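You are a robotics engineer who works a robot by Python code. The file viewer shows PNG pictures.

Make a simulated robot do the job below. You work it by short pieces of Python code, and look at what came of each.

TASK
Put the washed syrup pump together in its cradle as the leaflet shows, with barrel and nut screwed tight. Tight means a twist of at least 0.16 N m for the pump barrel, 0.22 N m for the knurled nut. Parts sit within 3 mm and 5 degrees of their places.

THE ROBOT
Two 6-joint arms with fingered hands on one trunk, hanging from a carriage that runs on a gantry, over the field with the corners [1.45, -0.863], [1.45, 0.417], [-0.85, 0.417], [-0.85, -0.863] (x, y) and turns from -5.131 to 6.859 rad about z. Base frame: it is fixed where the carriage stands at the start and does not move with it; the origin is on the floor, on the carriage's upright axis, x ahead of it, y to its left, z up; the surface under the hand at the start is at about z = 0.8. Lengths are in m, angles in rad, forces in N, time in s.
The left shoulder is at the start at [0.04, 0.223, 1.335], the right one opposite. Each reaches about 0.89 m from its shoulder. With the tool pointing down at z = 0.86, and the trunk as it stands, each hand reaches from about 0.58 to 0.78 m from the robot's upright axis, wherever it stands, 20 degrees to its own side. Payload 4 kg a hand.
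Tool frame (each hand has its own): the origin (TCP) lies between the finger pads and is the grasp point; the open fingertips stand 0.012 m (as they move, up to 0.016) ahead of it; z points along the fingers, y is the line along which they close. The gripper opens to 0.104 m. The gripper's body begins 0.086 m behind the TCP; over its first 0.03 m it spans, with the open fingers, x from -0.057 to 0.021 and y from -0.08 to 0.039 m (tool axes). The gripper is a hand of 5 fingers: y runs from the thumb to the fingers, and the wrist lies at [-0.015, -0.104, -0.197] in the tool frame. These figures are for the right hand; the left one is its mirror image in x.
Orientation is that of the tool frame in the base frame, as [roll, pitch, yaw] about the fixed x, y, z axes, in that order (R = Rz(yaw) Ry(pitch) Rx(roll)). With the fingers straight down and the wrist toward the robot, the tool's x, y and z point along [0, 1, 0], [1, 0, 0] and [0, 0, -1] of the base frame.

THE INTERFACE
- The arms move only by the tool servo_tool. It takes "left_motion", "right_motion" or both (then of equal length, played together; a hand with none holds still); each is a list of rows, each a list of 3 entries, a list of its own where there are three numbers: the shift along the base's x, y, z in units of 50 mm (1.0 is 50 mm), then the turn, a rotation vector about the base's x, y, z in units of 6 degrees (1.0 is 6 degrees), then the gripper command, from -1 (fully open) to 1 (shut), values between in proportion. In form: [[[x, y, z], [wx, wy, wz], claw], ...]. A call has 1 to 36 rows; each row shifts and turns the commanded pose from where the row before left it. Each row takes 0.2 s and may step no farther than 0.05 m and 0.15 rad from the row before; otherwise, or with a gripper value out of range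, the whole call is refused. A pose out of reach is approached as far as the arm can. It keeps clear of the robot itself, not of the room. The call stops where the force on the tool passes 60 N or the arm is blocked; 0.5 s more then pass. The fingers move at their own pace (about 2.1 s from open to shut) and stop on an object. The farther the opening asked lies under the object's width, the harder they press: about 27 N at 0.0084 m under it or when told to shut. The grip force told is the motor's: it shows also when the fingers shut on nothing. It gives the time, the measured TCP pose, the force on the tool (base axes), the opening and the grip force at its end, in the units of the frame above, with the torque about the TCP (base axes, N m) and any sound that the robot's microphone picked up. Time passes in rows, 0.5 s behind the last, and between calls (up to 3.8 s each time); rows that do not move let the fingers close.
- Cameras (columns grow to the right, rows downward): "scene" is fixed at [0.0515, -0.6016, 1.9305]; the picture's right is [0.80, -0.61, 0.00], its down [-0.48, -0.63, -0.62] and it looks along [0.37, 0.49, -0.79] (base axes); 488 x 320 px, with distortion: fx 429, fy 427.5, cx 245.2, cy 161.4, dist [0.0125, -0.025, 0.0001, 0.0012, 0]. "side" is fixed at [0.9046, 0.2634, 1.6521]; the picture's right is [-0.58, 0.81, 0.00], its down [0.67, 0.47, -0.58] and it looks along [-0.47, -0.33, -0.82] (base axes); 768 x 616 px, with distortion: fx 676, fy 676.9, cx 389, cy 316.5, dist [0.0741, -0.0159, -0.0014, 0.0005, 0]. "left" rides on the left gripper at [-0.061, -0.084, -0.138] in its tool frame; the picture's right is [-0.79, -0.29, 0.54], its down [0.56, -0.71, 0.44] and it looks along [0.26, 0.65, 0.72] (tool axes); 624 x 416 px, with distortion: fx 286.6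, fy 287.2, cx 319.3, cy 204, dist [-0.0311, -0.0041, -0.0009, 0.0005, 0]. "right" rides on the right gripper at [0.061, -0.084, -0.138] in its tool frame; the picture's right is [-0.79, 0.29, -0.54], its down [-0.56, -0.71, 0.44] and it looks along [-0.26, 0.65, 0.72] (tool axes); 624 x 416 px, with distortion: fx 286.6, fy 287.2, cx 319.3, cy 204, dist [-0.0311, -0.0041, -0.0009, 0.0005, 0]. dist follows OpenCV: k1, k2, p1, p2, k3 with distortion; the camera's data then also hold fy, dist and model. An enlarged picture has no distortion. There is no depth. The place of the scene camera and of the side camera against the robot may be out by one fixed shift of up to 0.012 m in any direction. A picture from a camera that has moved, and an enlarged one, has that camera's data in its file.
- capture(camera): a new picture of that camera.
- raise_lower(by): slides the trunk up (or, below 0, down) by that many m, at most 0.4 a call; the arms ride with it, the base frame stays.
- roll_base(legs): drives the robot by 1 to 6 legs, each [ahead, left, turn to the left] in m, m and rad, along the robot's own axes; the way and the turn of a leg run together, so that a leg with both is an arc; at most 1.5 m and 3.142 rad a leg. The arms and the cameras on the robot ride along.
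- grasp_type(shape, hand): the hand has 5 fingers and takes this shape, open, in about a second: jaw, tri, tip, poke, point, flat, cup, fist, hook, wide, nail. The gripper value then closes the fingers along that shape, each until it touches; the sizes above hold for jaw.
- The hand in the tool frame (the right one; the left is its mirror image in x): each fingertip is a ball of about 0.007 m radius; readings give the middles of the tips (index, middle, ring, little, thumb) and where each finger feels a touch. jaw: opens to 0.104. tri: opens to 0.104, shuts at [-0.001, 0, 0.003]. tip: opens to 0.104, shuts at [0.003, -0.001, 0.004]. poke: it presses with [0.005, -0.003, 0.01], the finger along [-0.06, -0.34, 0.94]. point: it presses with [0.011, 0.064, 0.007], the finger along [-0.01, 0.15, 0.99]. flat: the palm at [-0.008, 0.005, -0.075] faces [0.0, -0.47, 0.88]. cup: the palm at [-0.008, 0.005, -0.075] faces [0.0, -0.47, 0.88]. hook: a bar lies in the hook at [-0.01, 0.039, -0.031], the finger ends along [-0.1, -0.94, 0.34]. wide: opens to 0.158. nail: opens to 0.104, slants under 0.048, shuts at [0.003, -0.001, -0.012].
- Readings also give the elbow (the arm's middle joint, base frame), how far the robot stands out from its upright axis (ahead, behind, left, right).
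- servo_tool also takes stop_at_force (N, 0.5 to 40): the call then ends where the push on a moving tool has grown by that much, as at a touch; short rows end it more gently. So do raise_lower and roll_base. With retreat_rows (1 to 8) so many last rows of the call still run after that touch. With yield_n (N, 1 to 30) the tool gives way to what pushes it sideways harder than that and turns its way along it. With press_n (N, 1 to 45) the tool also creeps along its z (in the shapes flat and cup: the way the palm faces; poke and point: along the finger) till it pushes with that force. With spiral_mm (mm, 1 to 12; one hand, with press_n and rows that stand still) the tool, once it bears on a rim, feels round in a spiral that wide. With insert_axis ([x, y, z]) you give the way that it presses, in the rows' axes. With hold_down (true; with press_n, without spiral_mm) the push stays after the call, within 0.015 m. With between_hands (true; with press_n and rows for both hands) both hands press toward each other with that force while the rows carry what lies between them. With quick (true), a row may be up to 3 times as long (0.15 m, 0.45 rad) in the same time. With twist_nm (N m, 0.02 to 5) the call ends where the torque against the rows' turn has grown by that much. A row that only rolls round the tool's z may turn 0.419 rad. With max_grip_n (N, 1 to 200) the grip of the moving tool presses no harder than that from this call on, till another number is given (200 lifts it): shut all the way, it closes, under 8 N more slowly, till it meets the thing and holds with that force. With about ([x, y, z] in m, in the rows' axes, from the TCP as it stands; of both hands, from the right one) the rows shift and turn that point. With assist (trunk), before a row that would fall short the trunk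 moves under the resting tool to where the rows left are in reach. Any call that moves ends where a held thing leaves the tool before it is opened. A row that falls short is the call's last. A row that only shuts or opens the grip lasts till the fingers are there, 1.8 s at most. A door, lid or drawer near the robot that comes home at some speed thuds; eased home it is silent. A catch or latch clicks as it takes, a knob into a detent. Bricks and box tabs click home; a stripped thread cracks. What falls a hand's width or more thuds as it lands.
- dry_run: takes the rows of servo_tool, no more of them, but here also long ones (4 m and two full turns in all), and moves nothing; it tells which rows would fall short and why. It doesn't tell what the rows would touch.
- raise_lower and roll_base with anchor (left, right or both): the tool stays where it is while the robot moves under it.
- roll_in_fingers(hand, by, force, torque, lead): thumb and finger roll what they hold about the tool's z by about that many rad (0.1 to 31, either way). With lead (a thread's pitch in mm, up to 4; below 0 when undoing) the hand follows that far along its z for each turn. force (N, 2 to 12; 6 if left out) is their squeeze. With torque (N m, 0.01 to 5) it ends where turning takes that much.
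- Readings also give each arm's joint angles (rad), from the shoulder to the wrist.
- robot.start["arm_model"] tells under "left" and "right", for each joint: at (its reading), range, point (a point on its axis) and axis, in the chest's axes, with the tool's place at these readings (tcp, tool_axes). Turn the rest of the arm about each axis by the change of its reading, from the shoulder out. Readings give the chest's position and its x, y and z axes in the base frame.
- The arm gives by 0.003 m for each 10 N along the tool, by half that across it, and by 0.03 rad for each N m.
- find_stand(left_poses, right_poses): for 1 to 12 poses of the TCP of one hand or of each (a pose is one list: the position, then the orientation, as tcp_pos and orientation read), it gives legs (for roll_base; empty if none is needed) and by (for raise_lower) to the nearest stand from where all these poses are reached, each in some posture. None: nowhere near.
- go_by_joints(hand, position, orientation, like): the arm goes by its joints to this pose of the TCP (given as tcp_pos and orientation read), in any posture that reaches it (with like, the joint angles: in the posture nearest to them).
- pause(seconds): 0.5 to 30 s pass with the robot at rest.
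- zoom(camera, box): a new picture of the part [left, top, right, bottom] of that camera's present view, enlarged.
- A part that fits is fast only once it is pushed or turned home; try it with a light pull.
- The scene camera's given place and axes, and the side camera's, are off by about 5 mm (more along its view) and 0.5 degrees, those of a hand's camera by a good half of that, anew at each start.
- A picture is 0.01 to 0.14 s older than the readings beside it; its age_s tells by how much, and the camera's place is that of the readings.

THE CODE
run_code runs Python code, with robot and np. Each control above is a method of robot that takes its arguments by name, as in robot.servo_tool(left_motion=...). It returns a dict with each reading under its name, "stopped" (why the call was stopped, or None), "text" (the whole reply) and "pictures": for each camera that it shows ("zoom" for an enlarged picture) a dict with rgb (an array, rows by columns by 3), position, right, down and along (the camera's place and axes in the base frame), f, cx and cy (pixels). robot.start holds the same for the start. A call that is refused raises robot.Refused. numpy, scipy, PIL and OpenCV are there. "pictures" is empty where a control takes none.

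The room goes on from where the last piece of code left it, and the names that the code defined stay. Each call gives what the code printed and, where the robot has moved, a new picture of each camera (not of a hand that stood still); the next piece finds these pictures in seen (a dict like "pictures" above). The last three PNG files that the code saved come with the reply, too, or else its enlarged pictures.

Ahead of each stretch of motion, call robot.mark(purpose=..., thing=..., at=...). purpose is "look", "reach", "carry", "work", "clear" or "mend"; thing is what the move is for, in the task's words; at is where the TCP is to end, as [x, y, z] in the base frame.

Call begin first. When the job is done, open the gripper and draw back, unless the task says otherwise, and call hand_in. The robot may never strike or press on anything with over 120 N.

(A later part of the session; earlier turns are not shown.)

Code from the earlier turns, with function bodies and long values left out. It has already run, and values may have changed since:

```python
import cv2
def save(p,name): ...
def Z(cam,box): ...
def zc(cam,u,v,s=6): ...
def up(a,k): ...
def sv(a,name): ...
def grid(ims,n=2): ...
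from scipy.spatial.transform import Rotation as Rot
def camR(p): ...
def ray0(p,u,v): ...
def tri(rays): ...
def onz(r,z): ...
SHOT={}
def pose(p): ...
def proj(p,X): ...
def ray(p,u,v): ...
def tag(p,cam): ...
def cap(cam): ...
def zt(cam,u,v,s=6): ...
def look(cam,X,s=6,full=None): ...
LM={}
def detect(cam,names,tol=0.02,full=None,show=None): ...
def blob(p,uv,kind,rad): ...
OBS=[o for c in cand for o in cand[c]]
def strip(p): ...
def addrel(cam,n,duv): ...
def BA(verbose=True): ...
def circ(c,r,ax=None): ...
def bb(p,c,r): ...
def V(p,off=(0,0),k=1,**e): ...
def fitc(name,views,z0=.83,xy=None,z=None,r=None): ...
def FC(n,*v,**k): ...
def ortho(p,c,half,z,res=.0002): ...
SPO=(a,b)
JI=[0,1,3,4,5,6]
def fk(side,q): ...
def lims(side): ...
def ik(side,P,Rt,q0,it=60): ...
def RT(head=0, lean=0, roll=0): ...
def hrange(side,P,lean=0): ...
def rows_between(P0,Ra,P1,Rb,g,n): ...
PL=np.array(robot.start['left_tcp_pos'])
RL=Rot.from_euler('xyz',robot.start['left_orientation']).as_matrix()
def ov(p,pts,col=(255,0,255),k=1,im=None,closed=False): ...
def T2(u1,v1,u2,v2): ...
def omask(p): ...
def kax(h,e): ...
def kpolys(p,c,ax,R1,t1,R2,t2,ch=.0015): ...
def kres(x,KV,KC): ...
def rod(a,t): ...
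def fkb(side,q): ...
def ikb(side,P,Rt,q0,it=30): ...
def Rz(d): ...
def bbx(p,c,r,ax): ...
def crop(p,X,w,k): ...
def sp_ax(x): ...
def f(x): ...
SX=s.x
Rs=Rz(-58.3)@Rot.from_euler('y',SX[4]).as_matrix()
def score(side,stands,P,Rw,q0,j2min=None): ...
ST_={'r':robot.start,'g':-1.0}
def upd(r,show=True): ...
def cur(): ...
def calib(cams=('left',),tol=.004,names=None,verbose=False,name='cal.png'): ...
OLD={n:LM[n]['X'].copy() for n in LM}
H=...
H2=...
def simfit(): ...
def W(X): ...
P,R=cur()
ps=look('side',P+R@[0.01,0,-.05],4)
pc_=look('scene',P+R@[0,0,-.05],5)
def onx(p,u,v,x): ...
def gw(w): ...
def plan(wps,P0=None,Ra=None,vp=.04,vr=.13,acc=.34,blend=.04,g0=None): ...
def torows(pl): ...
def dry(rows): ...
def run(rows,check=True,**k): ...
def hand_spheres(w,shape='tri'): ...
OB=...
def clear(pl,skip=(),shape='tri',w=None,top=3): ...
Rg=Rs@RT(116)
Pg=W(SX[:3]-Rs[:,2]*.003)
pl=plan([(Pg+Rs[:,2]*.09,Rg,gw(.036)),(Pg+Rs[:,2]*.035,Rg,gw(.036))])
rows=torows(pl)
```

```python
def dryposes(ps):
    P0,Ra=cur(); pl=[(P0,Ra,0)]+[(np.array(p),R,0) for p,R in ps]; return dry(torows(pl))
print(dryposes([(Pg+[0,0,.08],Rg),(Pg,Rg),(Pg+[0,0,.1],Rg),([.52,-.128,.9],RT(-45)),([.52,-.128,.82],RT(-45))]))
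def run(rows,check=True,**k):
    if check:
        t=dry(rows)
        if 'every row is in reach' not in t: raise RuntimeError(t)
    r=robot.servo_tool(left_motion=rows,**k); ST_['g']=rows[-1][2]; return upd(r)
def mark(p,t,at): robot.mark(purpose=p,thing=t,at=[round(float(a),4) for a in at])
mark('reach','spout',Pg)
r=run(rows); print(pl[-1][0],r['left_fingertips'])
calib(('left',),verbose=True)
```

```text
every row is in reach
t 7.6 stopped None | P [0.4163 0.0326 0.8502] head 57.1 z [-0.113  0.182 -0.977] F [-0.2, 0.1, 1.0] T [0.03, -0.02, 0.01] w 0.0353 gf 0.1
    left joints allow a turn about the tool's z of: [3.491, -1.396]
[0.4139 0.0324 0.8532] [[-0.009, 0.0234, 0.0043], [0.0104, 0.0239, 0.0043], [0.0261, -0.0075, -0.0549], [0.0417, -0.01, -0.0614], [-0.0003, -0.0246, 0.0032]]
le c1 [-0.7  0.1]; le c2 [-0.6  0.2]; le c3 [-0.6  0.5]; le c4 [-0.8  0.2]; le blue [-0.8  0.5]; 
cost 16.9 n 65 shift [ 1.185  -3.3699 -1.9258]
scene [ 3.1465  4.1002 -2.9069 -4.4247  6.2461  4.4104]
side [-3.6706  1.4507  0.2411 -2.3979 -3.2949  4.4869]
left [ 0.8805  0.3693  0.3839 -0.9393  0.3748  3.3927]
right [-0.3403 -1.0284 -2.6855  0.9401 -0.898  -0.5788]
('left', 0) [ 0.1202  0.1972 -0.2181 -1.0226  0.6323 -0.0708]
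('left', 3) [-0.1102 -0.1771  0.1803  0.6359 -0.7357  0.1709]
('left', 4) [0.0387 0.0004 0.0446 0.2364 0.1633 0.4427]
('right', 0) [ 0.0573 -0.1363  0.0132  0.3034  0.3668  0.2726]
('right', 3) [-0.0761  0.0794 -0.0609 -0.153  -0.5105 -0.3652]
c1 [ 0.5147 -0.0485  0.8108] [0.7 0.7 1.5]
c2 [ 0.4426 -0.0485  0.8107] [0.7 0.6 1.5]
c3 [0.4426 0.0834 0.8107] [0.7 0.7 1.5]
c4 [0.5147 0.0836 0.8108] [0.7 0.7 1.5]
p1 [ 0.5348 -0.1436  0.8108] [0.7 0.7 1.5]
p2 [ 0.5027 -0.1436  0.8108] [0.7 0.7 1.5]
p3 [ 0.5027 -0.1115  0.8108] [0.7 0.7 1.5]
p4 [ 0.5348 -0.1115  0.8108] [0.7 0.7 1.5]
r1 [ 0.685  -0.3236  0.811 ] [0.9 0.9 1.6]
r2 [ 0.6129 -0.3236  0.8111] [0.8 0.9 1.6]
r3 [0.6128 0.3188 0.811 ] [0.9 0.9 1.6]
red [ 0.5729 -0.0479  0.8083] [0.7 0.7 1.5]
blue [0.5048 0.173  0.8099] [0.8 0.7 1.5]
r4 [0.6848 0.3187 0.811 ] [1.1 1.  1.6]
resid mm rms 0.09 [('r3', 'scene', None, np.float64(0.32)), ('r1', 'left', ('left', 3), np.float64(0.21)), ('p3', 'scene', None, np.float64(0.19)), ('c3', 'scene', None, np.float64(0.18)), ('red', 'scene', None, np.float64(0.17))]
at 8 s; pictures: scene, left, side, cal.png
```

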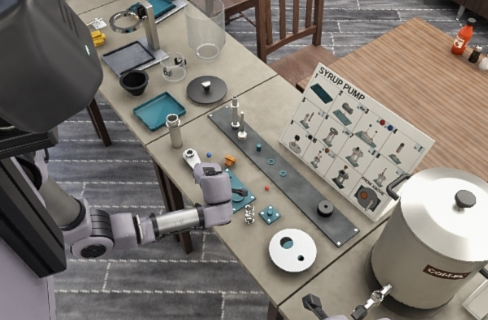

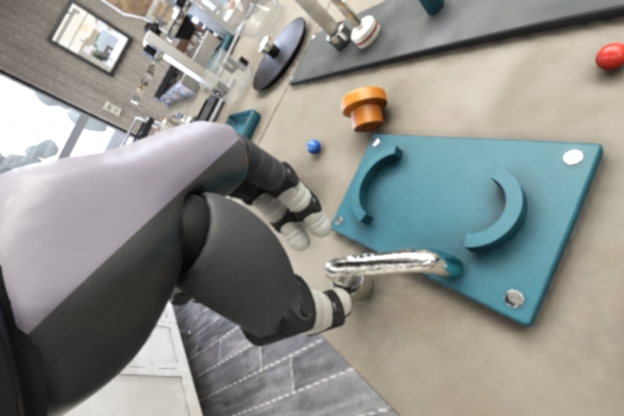

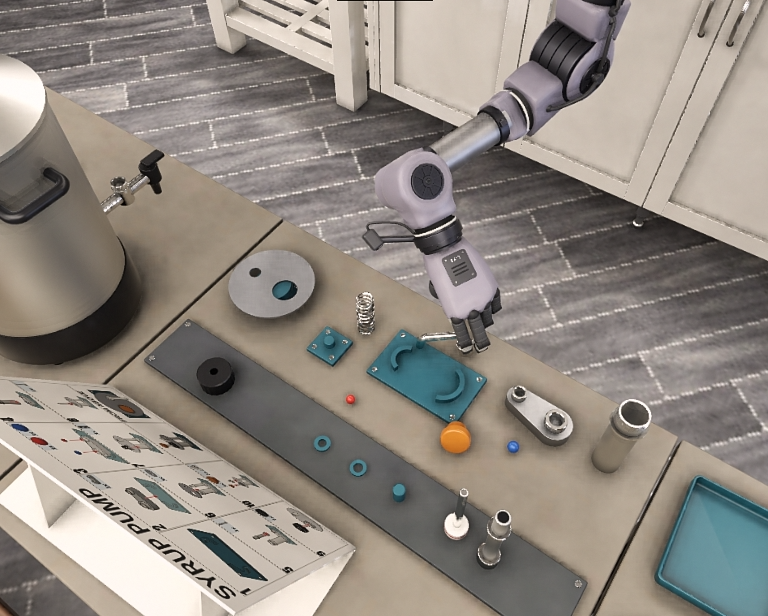

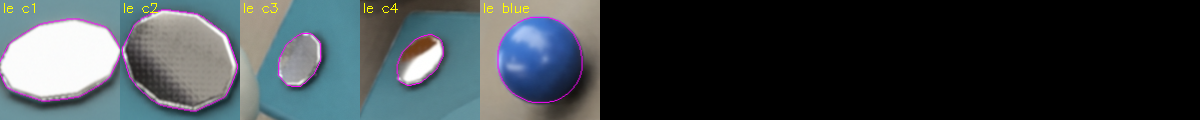

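```python
r=ST_['r']; print(r['text'])
P,R=cur()
d=robot.dry_run(left_motion=[[[0,0,0],[0,0,0],ST_['g']]]); print(d['text'])
print(P+np.array(r['left_fingertips'])@R.T); print(pl[-1][0]+np.array(r['left_fingertips'])@pl[-1][1].T)
print('rot err deg',np.degrees(Rot.from_matrix(R@Rg.T).as_rotvec()))
c=cap('left'); print(c['position'],P+R@[-.061,-.084,-.138],(c['position']-P)@R, R.T@camR(c))
p0=robot.start['pictures']['left']; print((p0['position']-PL)@RL)
sv(grid([look('left',W(SX[:3]),3),look('side',W(SX[:3]),6)]),'a.png')
```

```text
clock: 7.6
left_tcp_pos: [0.4163, 0.0326, 0.8502]
left_orientation: [3.046, -0.194, 2.585]
left_force: [-0.2, 0.1, 1.0]
left_torque: [0.03, -0.02, 0.01]
left_width: 0.0353
left_finger_force: 0.1
left_shape: tri
left_fingertips: [[-0.009, 0.0234, 0.0043], [0.0104, 0.0239, 0.0043], [0.0261, -0.0075, -0.0549], [0.0417, -0.01, -0.0614], [-0.0003, -0.0246, 0.0032]]
left_joint angles: [0.077, -0.007, 0.0, 1.377, -0.775, -1.468, 1.347]
left_elbow: [0.0615, -0.0264, 1.0585]
right_tcp_pos: [0.3394, -0.5791, 1.1371]
right_orientation: [3.14, -0.006, 1.247]
right_force: [0.3, 0.1, 0.3]
right_torque: [-0.03, 0.0, 0.02]
right_width: 0.1035
right_finger_force: 0.1
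right_shape: jaw
right_fingertips: [[0.0106, 0.0585, 0.0026], [-0.0099, 0.059, 0.0036], [-0.0315, 0.0583, -0.0001], [-0.0549, 0.0545, -0.0176], [-0.0004, -0.0591, 0.0016]]
right_joint angles: [0.469, 0.297, 0.0, 1.993, -2.84, 1.796, -3.009]
right_elbow: [0.0027, -0.5802, 1.1192]
left joints allow a turn about the tool's z of: [3.491, -1.396]
trunk travel left (down, up): [-0.734, 0.066]
robot x, y, heading: [-0.1018, -0.2071, -0.319]
stands out: [0.61, 0.094, 0.449, 0.385]
chest position: [-0.0998, -0.2063, 1.4006]
chest axes: [[0.9495, -0.3138, 0.0], [0.3138, 0.9495, 0.0], [0.0, 0.0, 1.0]]
every row is in reach
left fingertips at the last pose, as now bent (base frame): [[0.434, 0.05, 0.85], [0.419, 0.059, 0.853], [0.395, 0.031, 0.912], [0.381, 0.035, 0.919], [0.401, 0.013, 0.847]]
[[0.436  0.0483 0.8465]
 [0.4201 0.0587 0.8502]
 [0.3967 0.0298 0.9082]
 [0.3831 0.0347 0.9173]
 [0.4029 0.0125 0.8447]]
[[0.4336 0.0481 0.8495]
 [0.4177 0.0585 0.8533]
 [0.3943 0.0296 0.9112]
 [0.3806 0.0344 0.9203]
 [0.4005 0.0122 0.8477]]
rot err deg [ 0.006   0.0262 -0.1217]
[ 0.4358 -0.0929  0.966 ] [ 0.4372 -0.0944  0.9654] [-0.059  -0.0834 -0.1382] [[-0.7887  0.5572  0.2598]
 [-0.2868 -0.7072  0.6462]
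 [ 0.5438  0.4352  0.7176]]
[-0.0616 -0.0845 -0.1374]
at 8 s; pictures: scene, side, a.png
```

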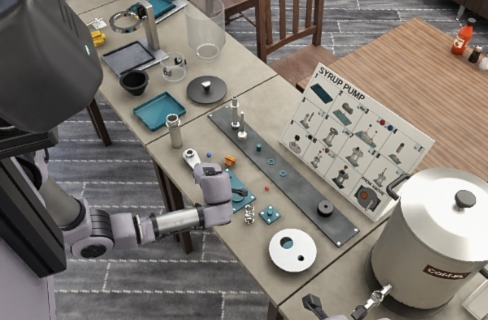

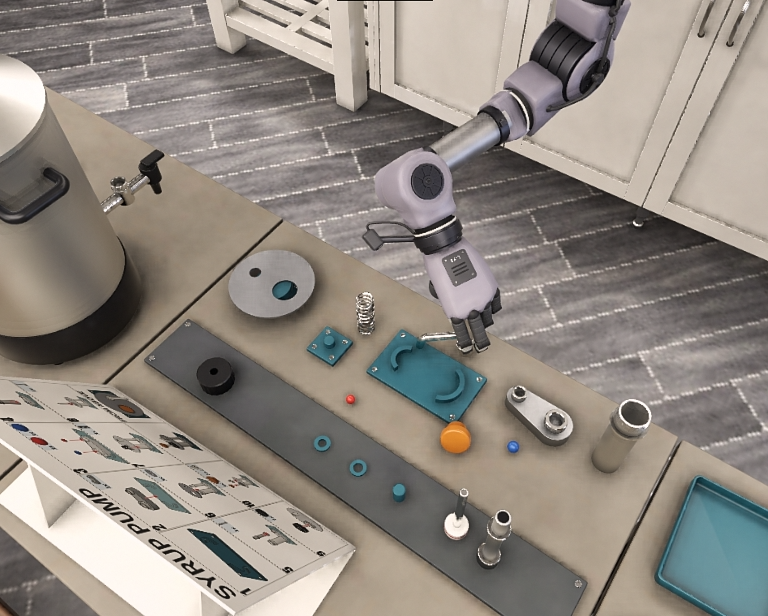

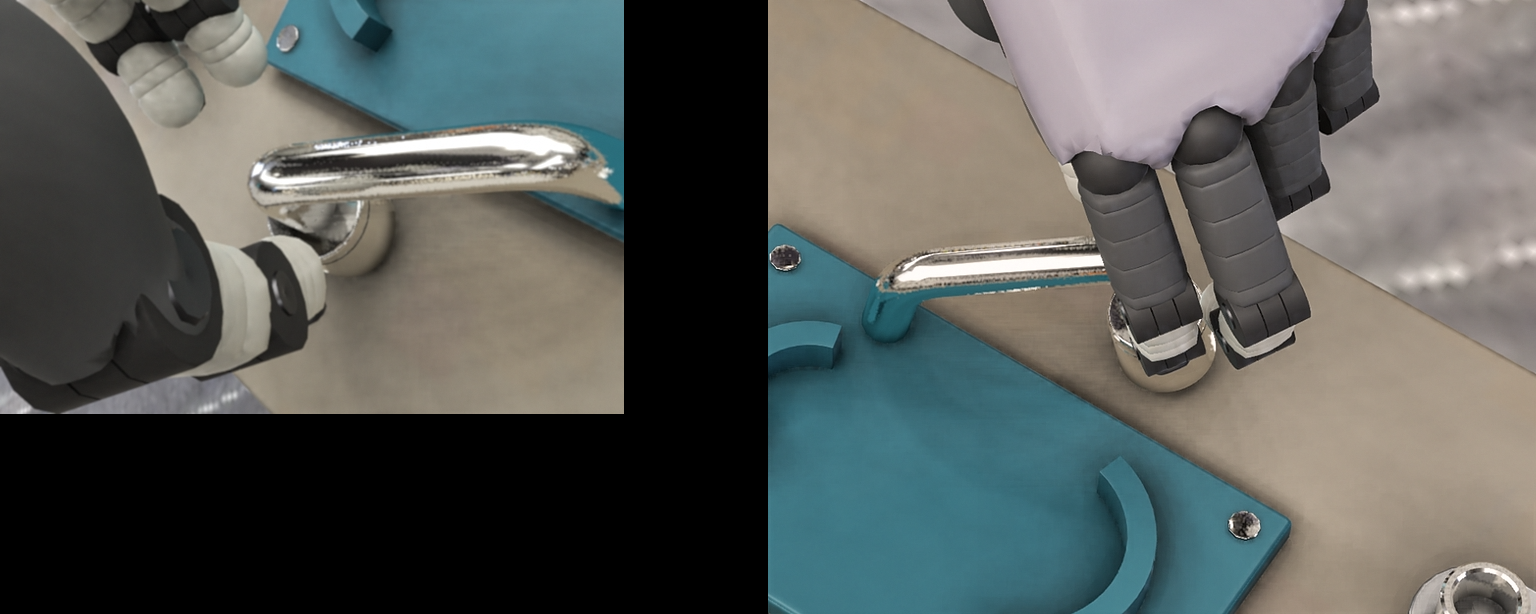

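```python
def fkw(r,side='left'):
    q=np.array(r[side+'_joint angles'])[JI]; p,R,_,_=fkb(side,q[None]); C=np.array(r['chest axes']).T
    return np.array(r['chest position'])+C@p[0],C@R[0]
print('fk now',fkw(r)[0],'fk start',fkw(robot.start)[0])
print('cam at calib',OBS[-1][1]['position'],'now',c['position'],'reply',r['pictures']['left']['position'] if 'left' in r['pictures'] else None,'seen',seen['left']['position'] if 'left' in seen else None)
for o in OBS:
    if o[1]['shot']==('left',3): print((o[1]['position']-[0.5123,-0.0898,1.1269])@Rot.from_euler('xyz',[-3.14,0,1.252]).as_matrix()); break
pr=robot.start['pictures']['right']; print((pr['position']-robot.start['right_tcp_pos'])@Rot.from_euler('xyz',robot.start['right_orientation']).as_matrix())
cr=cap('right'); print((cr['position']-r['right_tcp_pos'])@Rot.from_euler('xyz',r['right_orientation']).as_matrix())
print(robot.capture(camera='left')['text'])
print(RL.T@camR(p0))
```

```text
fk now [0.4145 0.034  0.8514] fk start [0.544  0.3013 1.0603]
cam at calib [ 0.4358 -0.0929  0.966 ] now [ 0.4358 -0.0929  0.966 ] reply None seen [ 0.4358 -0.0929  0.966 ]
[-0.0613 -0.0857 -0.1374]
[ 0.0604 -0.0863 -0.1387]
[ 0.0607 -0.0831 -0.1375]
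taken
[[-0.7881  0.5594  0.2568]
 [-0.2894 -0.705   0.6475]
 [ 0.5433  0.436   0.7175]]
at 8 s; pictures: none, as the robot has not moved
```

```python
MOUNT_R=Rot.from_matrix([RL.T@camR(p0),R.T@camR(c)]).mean().as_matrix(); MOUNT_P=np.array([-.061,-.084,-.138])
LOG=[]
def camtool(p=None):
    p=p or cap('left'); Rc=camR(p); k=SHOT.get(p['shot'],np.zeros(6))
    o=np.array(p['position'])+Rc@k[:3]; Rt=Rc@Rot.from_rotvec(k[3:]).as_matrix()@MOUNT_R.T
    return o-Rt@MOUNT_P,Rt
def est(verbose=False):
    r=ST_['r']; a,Ra=cur(); b,Rb=fkw(r); p=cap('left'); c_,Rc=camtool(p)
    if verbose: print('read',a,'fk',b,'cam',c_)
    if p['shot'] in SHOT: return c_,Rc
    return (a+b+c_)/3,Rot.from_matrix([Ra,Rb,Rc]).mean().as_matrix()
def sph(p,X,r,im,col=(255,0,255),k=1):
    o,_=pose(p); return ov(p,circ(X,r,np.asarray(X)-o),col,k,im,True)
def tips(p,P,R,im,k=1):
    for t in ST_['r']['left_fingertips']: im=sph(p,P+R@t,.007,im,(0,255,0),k)
    return im
def spout_ov(p,O,Rs,im=None,k=1):
    for z in(0,-.018): im=ov(p,circ(O+Rs[:,2]*z,.012,Rs[:,2]),(255,0,255),k,im,True)
    return ov(p,O+np.array([[0,0,0],[0,0,.018],[.005,0,.024],[.056,0,.025],[.063,0,.019],[.066,0,.004]])@Rs.T,(255,0,0),k,im)
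P,R=est(True); ims=[]
for p in(look('left',W(SX[:3])+[0,0,.015],3),look('side',W(SX[:3]),6)):
    ims.append(tips(p,P,R,spout_ov(p,W(SX[:3]),Rs,k=1.2),1.2))
sv(grid(ims),'a.png')
```

```text
read [0.4163 0.0326 0.8502] fk [0.4145 0.034  0.8514] cam [0.4147 0.0341 0.8508]
at 8 s; pictures: a.png
```

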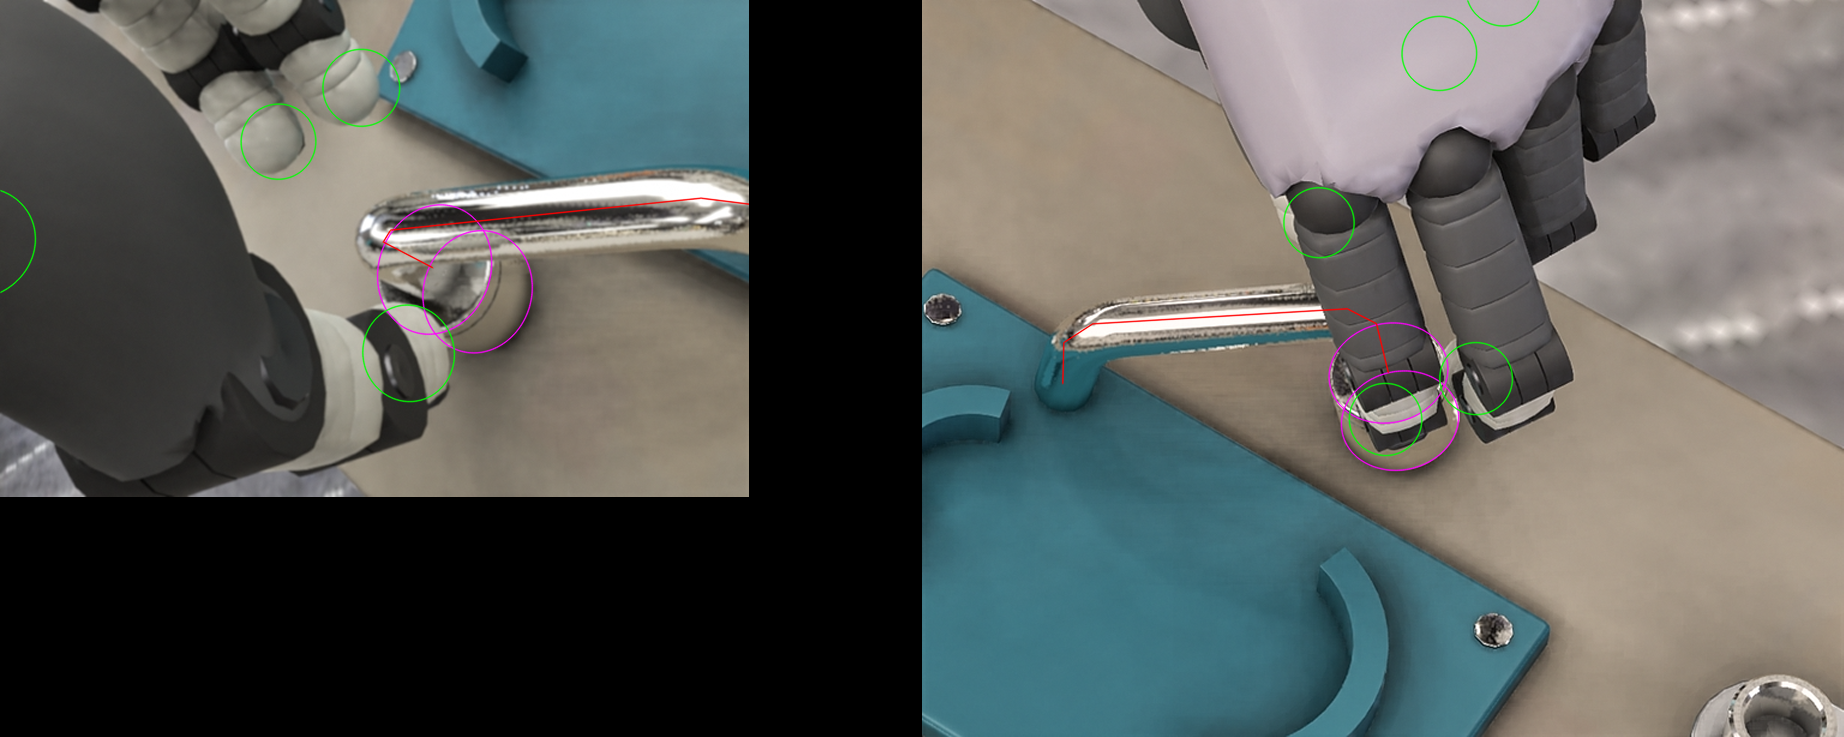

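```python
def planE(wps,**k):
    P0,Ra=est(); return plan(wps,P0,Ra,**k)
def still(g,n=1): return [[[0,0,0],[0,0,0],g] for _ in range(n)]
Pg=W(SX[:3]-Rs[:,2]*.003)+Rg[:,0]*-.0005
pl=planE([(Pg,Rg)],vp=.012); print(clear(pl),len(pl))
r=run(torows(pl)+still(1.0,2),stop_at_force=8,max_grip_n=14); print(r['left_fingertips'],Pg)
P,R=est(True); ims=[]
for p in(look('left',W(SX[:3])+Rs@[.02,0,.01],2.5),look('side',W(SX[:3]),6)):
    ims.append(tips(p,P,R,spout_ov(p,W(SX[:3]),Rs,k=1.2),1.2))
sv(grid(ims),'a.png')
```

```text
[('cradle', np.float64(0.7), 5), ('table', np.float64(4.9), 5), ('spring', np.float64(37.4), 5)] 6
t 10.8 stopped None | P [0.4114 0.0369 0.8218] head 57.1 z [-0.113  0.182 -0.977] F [-0.3, -0.6, 0.1] T [0.02, 0.0, -0.01] w 0.0153 gf 9.8
    left_mean force: [0.0, 0.47, 0.13]
    left_touch: [[-0.0048, 0.0096, 0.0029], [0.0073, 0.008, 0.0045], -, -, [-0.0001, -0.013, 0.0033]]
    left joints allow a turn about the tool's z of: [3.84, -1.571]
[[-0.0072, 0.0138, 0.0042], [0.0099, 0.0121, 0.004], [0.0257, -0.0073, -0.0574], [0.0421, -0.0091, -0.0645], [-0.0005, -0.018, 0.0031]] [0.4102 0.0382 0.8194]
read [0.4114 0.0369 0.8218] fk [0.4104 0.0369 0.8218] cam [0.4106 0.0358 0.8207]
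at 11 s; pictures: scene, left, side, a.png
```

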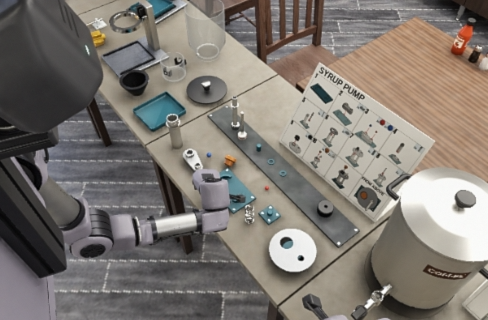

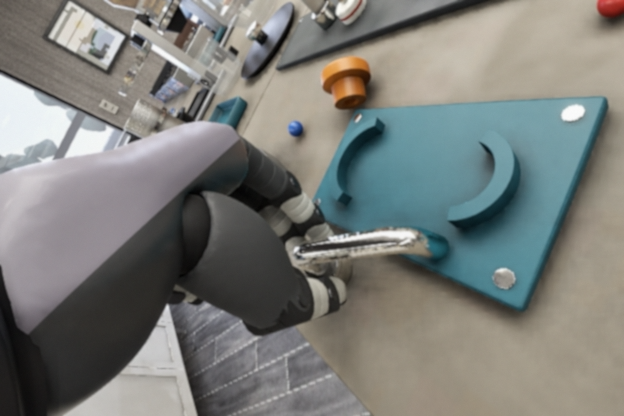

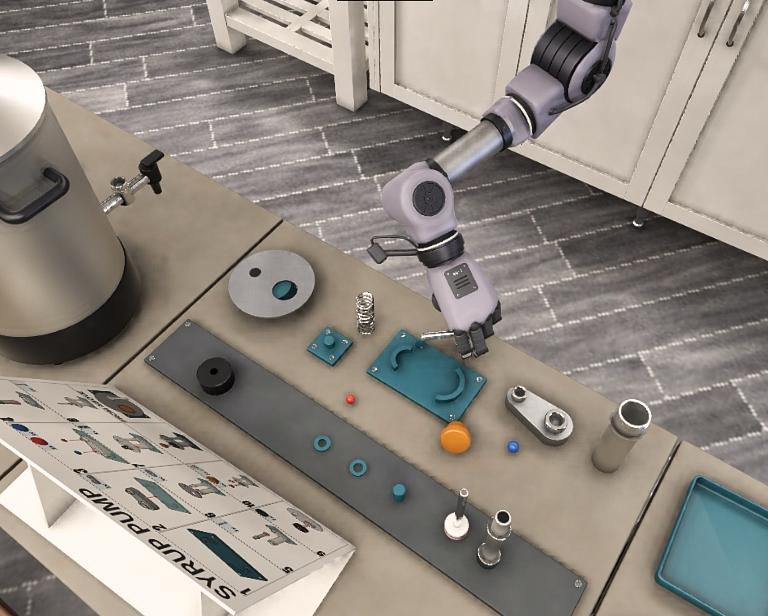

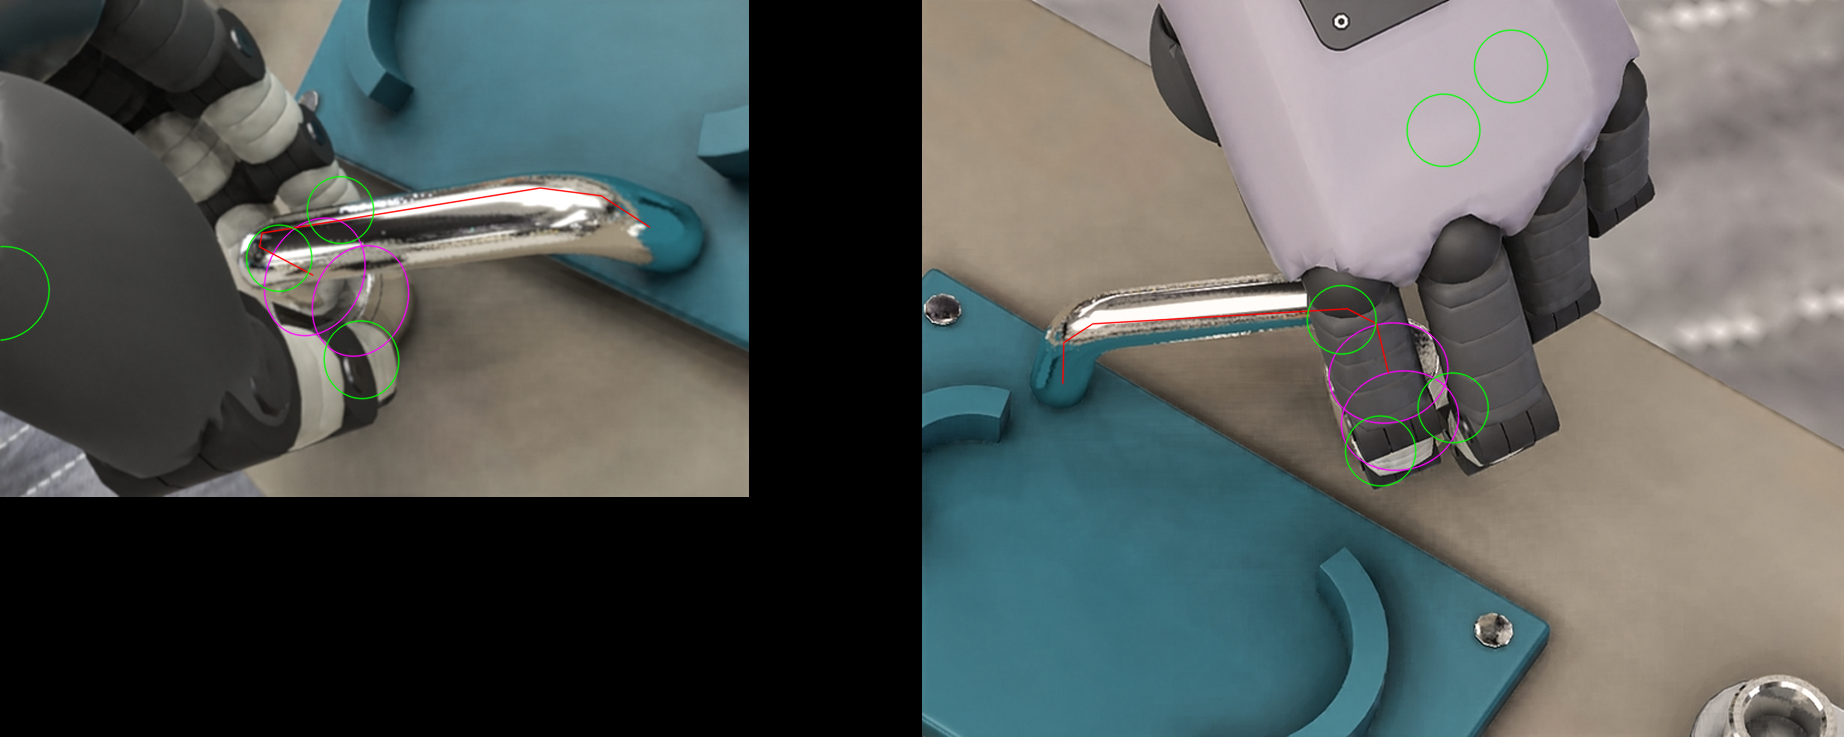

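```python
def plan(wps,P0=None,Ra=None,vp=.04,vr=.13,acc=.34,blend=.04,g0=None,dec=(.06,.2,.42,.7)):
    if P0 is None: P0,Ra=cur()
    g0=ST_['g'] if g0 is None else g0
    N=[np.r_[P0,0,0,0,g0]]
    for w in wps: N.append(np.r_[w[0],Rot.from_matrix(w[1]@Ra.T).as_rotvec(),w[2] if len(w)>2 else N[-1][6]])
    N=np.array(N); pts=[N[0]]
    for i in range(1,len(N)-1):
        a,b,c=N[i-1],N[i],N[i+1]; la,lc=np.linalg.norm((a-b)[:3])+1e-9,np.linalg.norm((c-b)[:3])+1e-9
        p0=b+(a-b)*min(.45,blend/la); p2=b+(c-b)*min(.45,blend/lc)
        pts+=list(np.linspace(pts[-1],p0,20)[1:])+[(1-t)**2*p0+2*t*(1-t)*b+t*t*p2 for t in np.linspace(0,1,20)[1:]]
    pts+=list(np.linspace(pts[-1],N[-1],20)[1:]); pts=np.array(pts); d=np.diff(pts,axis=0)
    s=np.r_[0,np.cumsum(np.maximum(np.linalg.norm(d[:,:3],axis=1)/vp,np.linalg.norm(d[:,3:6],axis=1)/vr)+1e-9)]
    n=1
    while True:
        v=np.minimum(np.minimum(1,acc*np.arange(1,n+1)),np.r_[dec,np.ones(n)][:n][::-1])
        if v.sum()>=s[-1]: break
        n+=1
    u=np.cumsum(v)/v.sum()*s[-1]; Q=np.stack([np.interp(u,s,pts[:,k]) for k in range(7)],1)
    return [(P0,Ra,g0)]+[(q[:3],Rot.from_rotvec(q[3:6]).as_matrix()@Ra,float(np.clip(q[6],-1,1))) for q in Q]
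def line(dP,n,g=None,dR=(0,0,0)):
    g=ST_['g'] if g is None else g
    return [[(np.array(dP)/n/.05).tolist(),(np.array(dR,float)/n/np.radians(6)).tolist(),g] for _ in range(n)]
PEG=W([.5195,-.1279,.8225]); print(PEG)
P,R=est(); Rp=RT(-45); Ph=PEG+[0,0,.026]-Rp@[.0004,-.0013,0]
pl=planE([(P+[0,0,.095],Rz(-15)@RT(57)),(Ph+[0,0,.075],Rp),(Ph,Rp)],blend=.035); print(len(pl),clear(pl,w=.018))
tipT=Rg.T@Rs@[.066,0,-.016]
print(np.array([np.r_[p+R_@tipT] for p,R_,g in pl]).round(3).T)
mark('carry','spout',PEG)
r=run(torows(pl)); print(Ph); calib(('left',)); P,R=est(True)
```

```text
[ 0.5188 -0.1277  0.822 ]
21 [('cradle', np.float64(5.2), 0), ('table', np.float64(7.6), 0), ('spring', np.float64(19.6), 20)]
[[ 0.443  0.441  0.438  0.433  0.431  0.43   0.431  0.431  0.432  0.433  0.435  0.437  0.439  0.442  0.446  0.451  0.457  0.457  0.457  0.457  0.457]
 [-0.016 -0.017 -0.02  -0.025 -0.034 -0.047 -0.061 -0.073 -0.085 -0.096 -0.106 -0.115 -0.123 -0.131 -0.138 -0.144 -0.15  -0.15  -0.15  -0.15  -0.15 ]
 [ 0.792  0.805  0.831  0.869  0.89   0.899  0.901  0.902  0.902  0.903  0.903  0.904  0.904  0.905  0.906  0.903  0.884  0.858  0.842  0.834  0.832]]
t 15.2 stopped None | P [ 0.5207 -0.1303  0.8483] head -44.9 z [-0.001 -0.    -1.   ] F [0.0, 0.6, -0.3] T [0.04, -0.02, 0.01] w 0.0151 gf 9.4
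    left_touch: [[-0.0046, 0.0104, 0.0025], [0.0075, 0.0071, 0.0043], -, -, [0.0006, -0.0135, 0.003]]
    left joints allow a turn about the tool's z of: [1.047, -2.269]
[ 0.5194 -0.1289  0.848 ]
le c1 [-1.5 -0.3]; le r1 [-2.1  0.4]; le red [-1.4 -0.1]; 
resid mm rms 0.1 [('r3', 'scene', None, np.float64(0.37)), ('r1', 'left', ('left', 3), np.float64(0.22)), ('p3', 'scene', None, np.float64(0.2)), ('r4', 'scene', None, np.float64(0.18)), ('red', 'scene', None, np.float64(0.17))]
read [ 0.5207 -0.1303  0.8483] fk [ 0.519  -0.1292  0.8474] cam [ 0.5199 -0.1291  0.8474]
at 15 s; pictures: scene, left, side, cal.png
```

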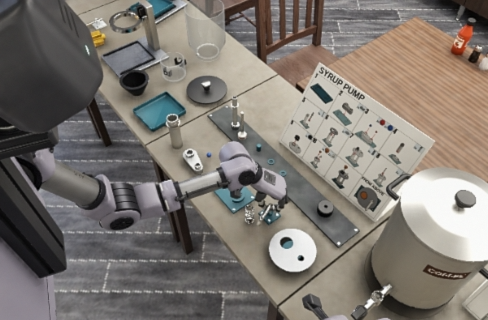

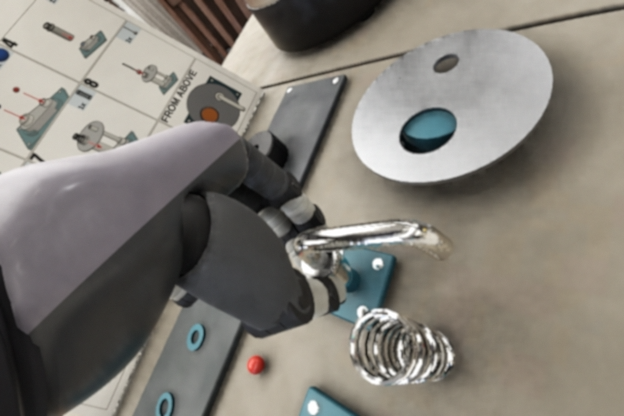

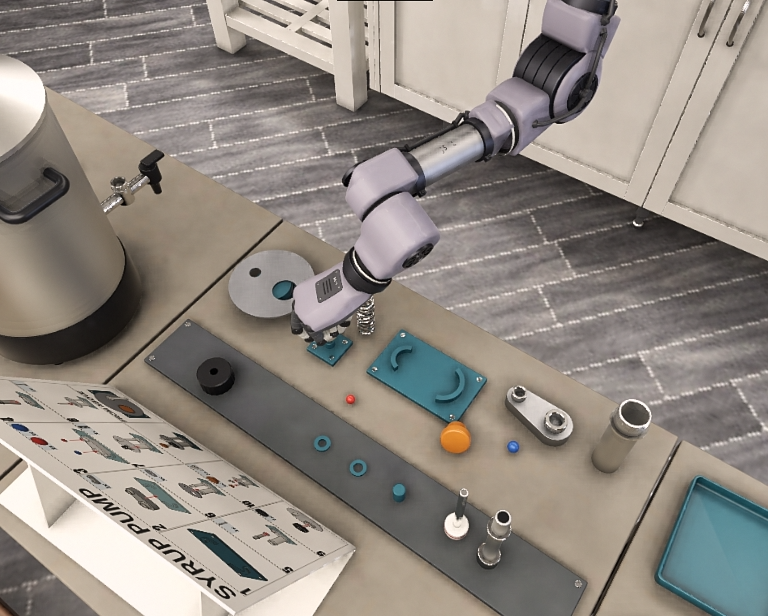

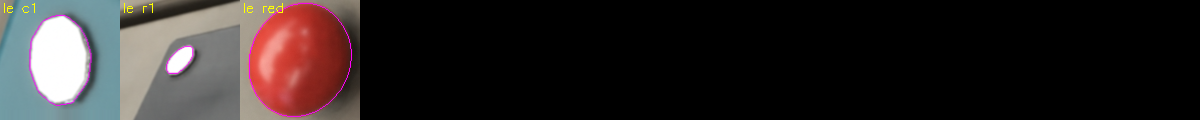

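```python
P,R=est(); PEG=W([.5195,-.1279,.8225])
O=P+R@[.0004,-.0013,-.0015]; Rs2=R@Rg.T@Rs
ps=[look('left',O+Rs2@[.025,0,.005],2.6),crop(look('scene',O),O+Rs2@[.015,0,0],240,3),crop(look('side',O),O,360,2),look('left',O-[0,0,.008],5)]
ims=[]
for p in ps:
    im=spout_ov(p,O,Rs2); ims.append(ov(p,circ(PEG,.0082),(255,255,0),1,im,True))
sv(grid(ims),'a.png')
```

```text
at 15 s; pictures: a.png
```

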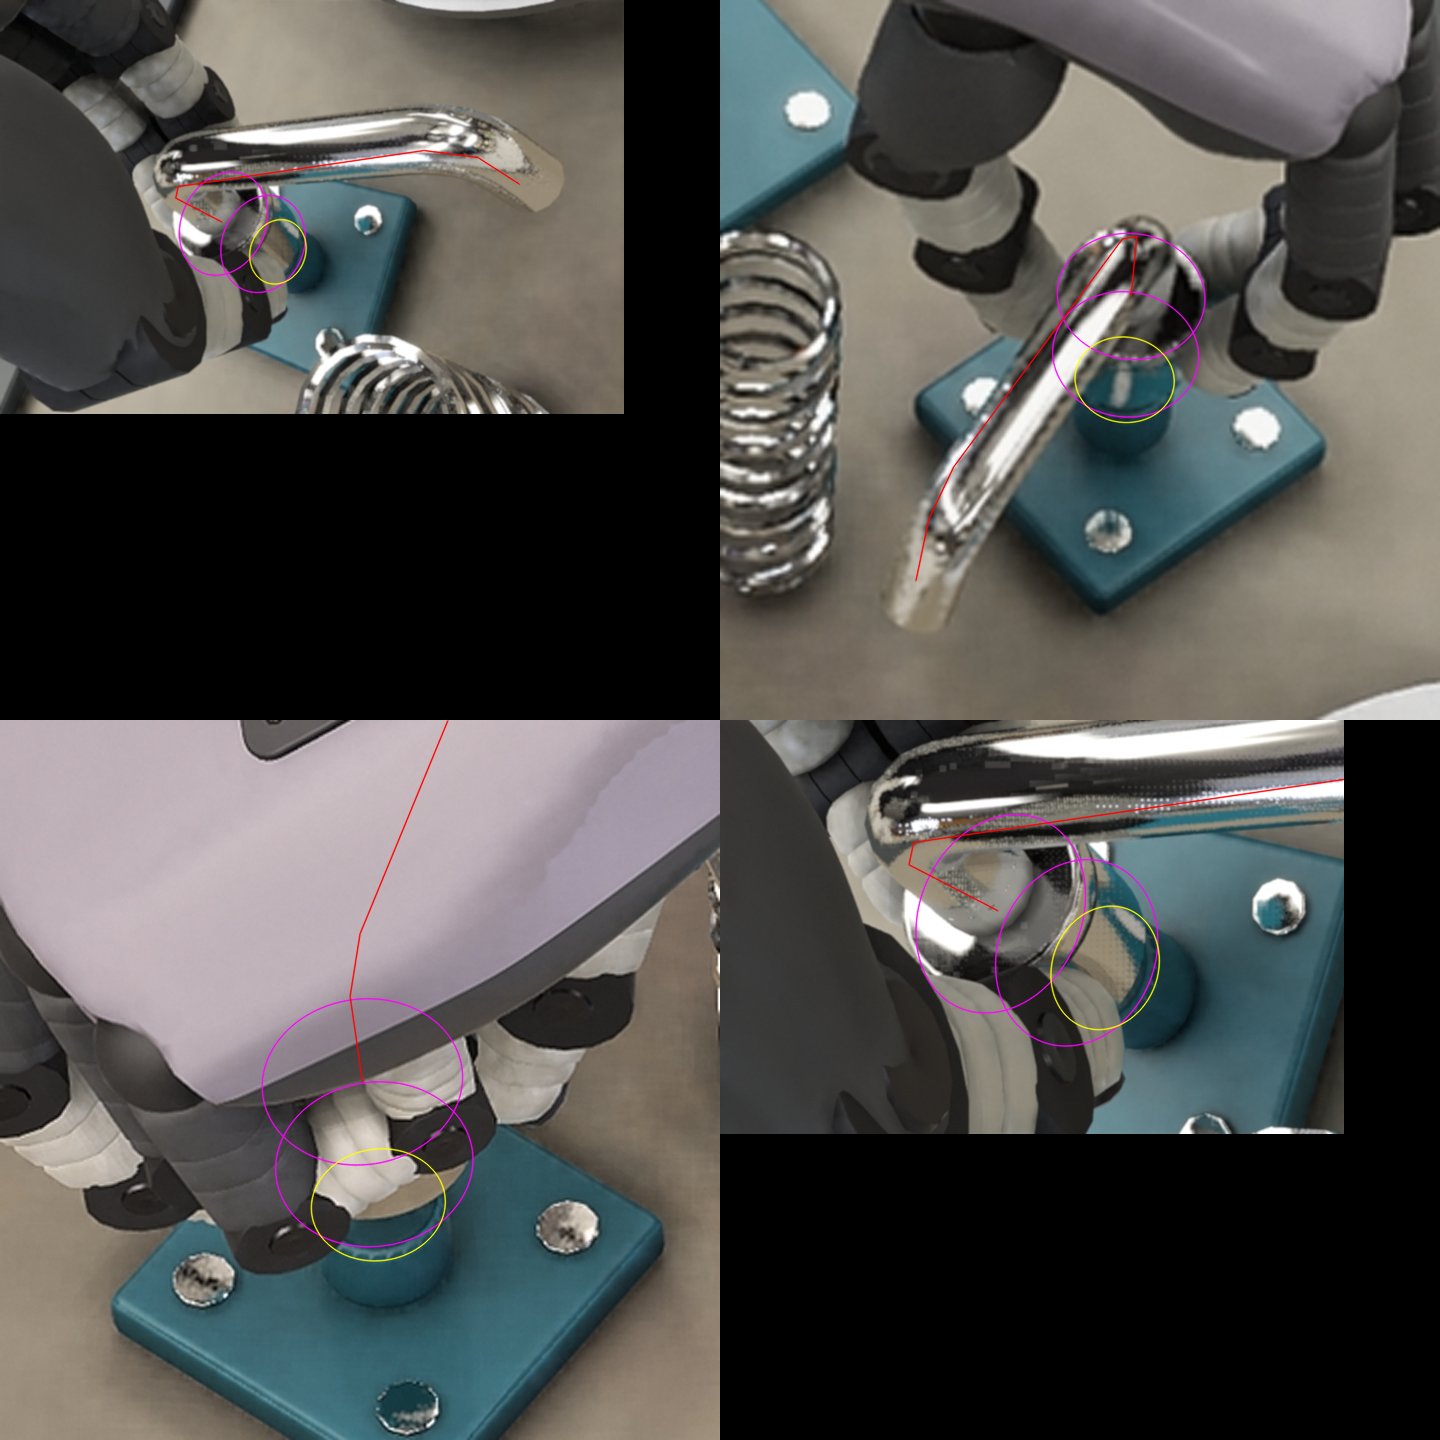

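```python
SPV=[look('left',O+Rs2@[.028,0,.005],2.9),crop(look('scene',O),O+Rs2@[.02,0,0],180,4),crop(look('side',O),O-[0,0,.015],180,4),look('left',O-[0,0,.004],6)]
def scl(p,k):
    c=dict(p); c['rgb']=up(p['rgb'],k); c['f']=p['f']*k; c['cx']=(p['cx']+.5)*k-.5; c['cy']=(p['cy']+.5)*k-.5; return c
SPV[0]=scl(SPV[0],1.25); SPV[3]=scl(SPV[3],1.25)
sv(grid(SPV),'a.png'); print([p['rgb'].shape for p in SPV])
SP0=[crop(SPO[0],[.428,.01,.83],400,2),crop(SPO[1],[.428,.01,.83],200,4)]
sv(grid(SP0),'b.png')
```

```text
[(518, 780, 3), (720, 720, 3), (720, 720, 3), (518, 780, 3)]
at 15 s; pictures: a.png, b.png
```

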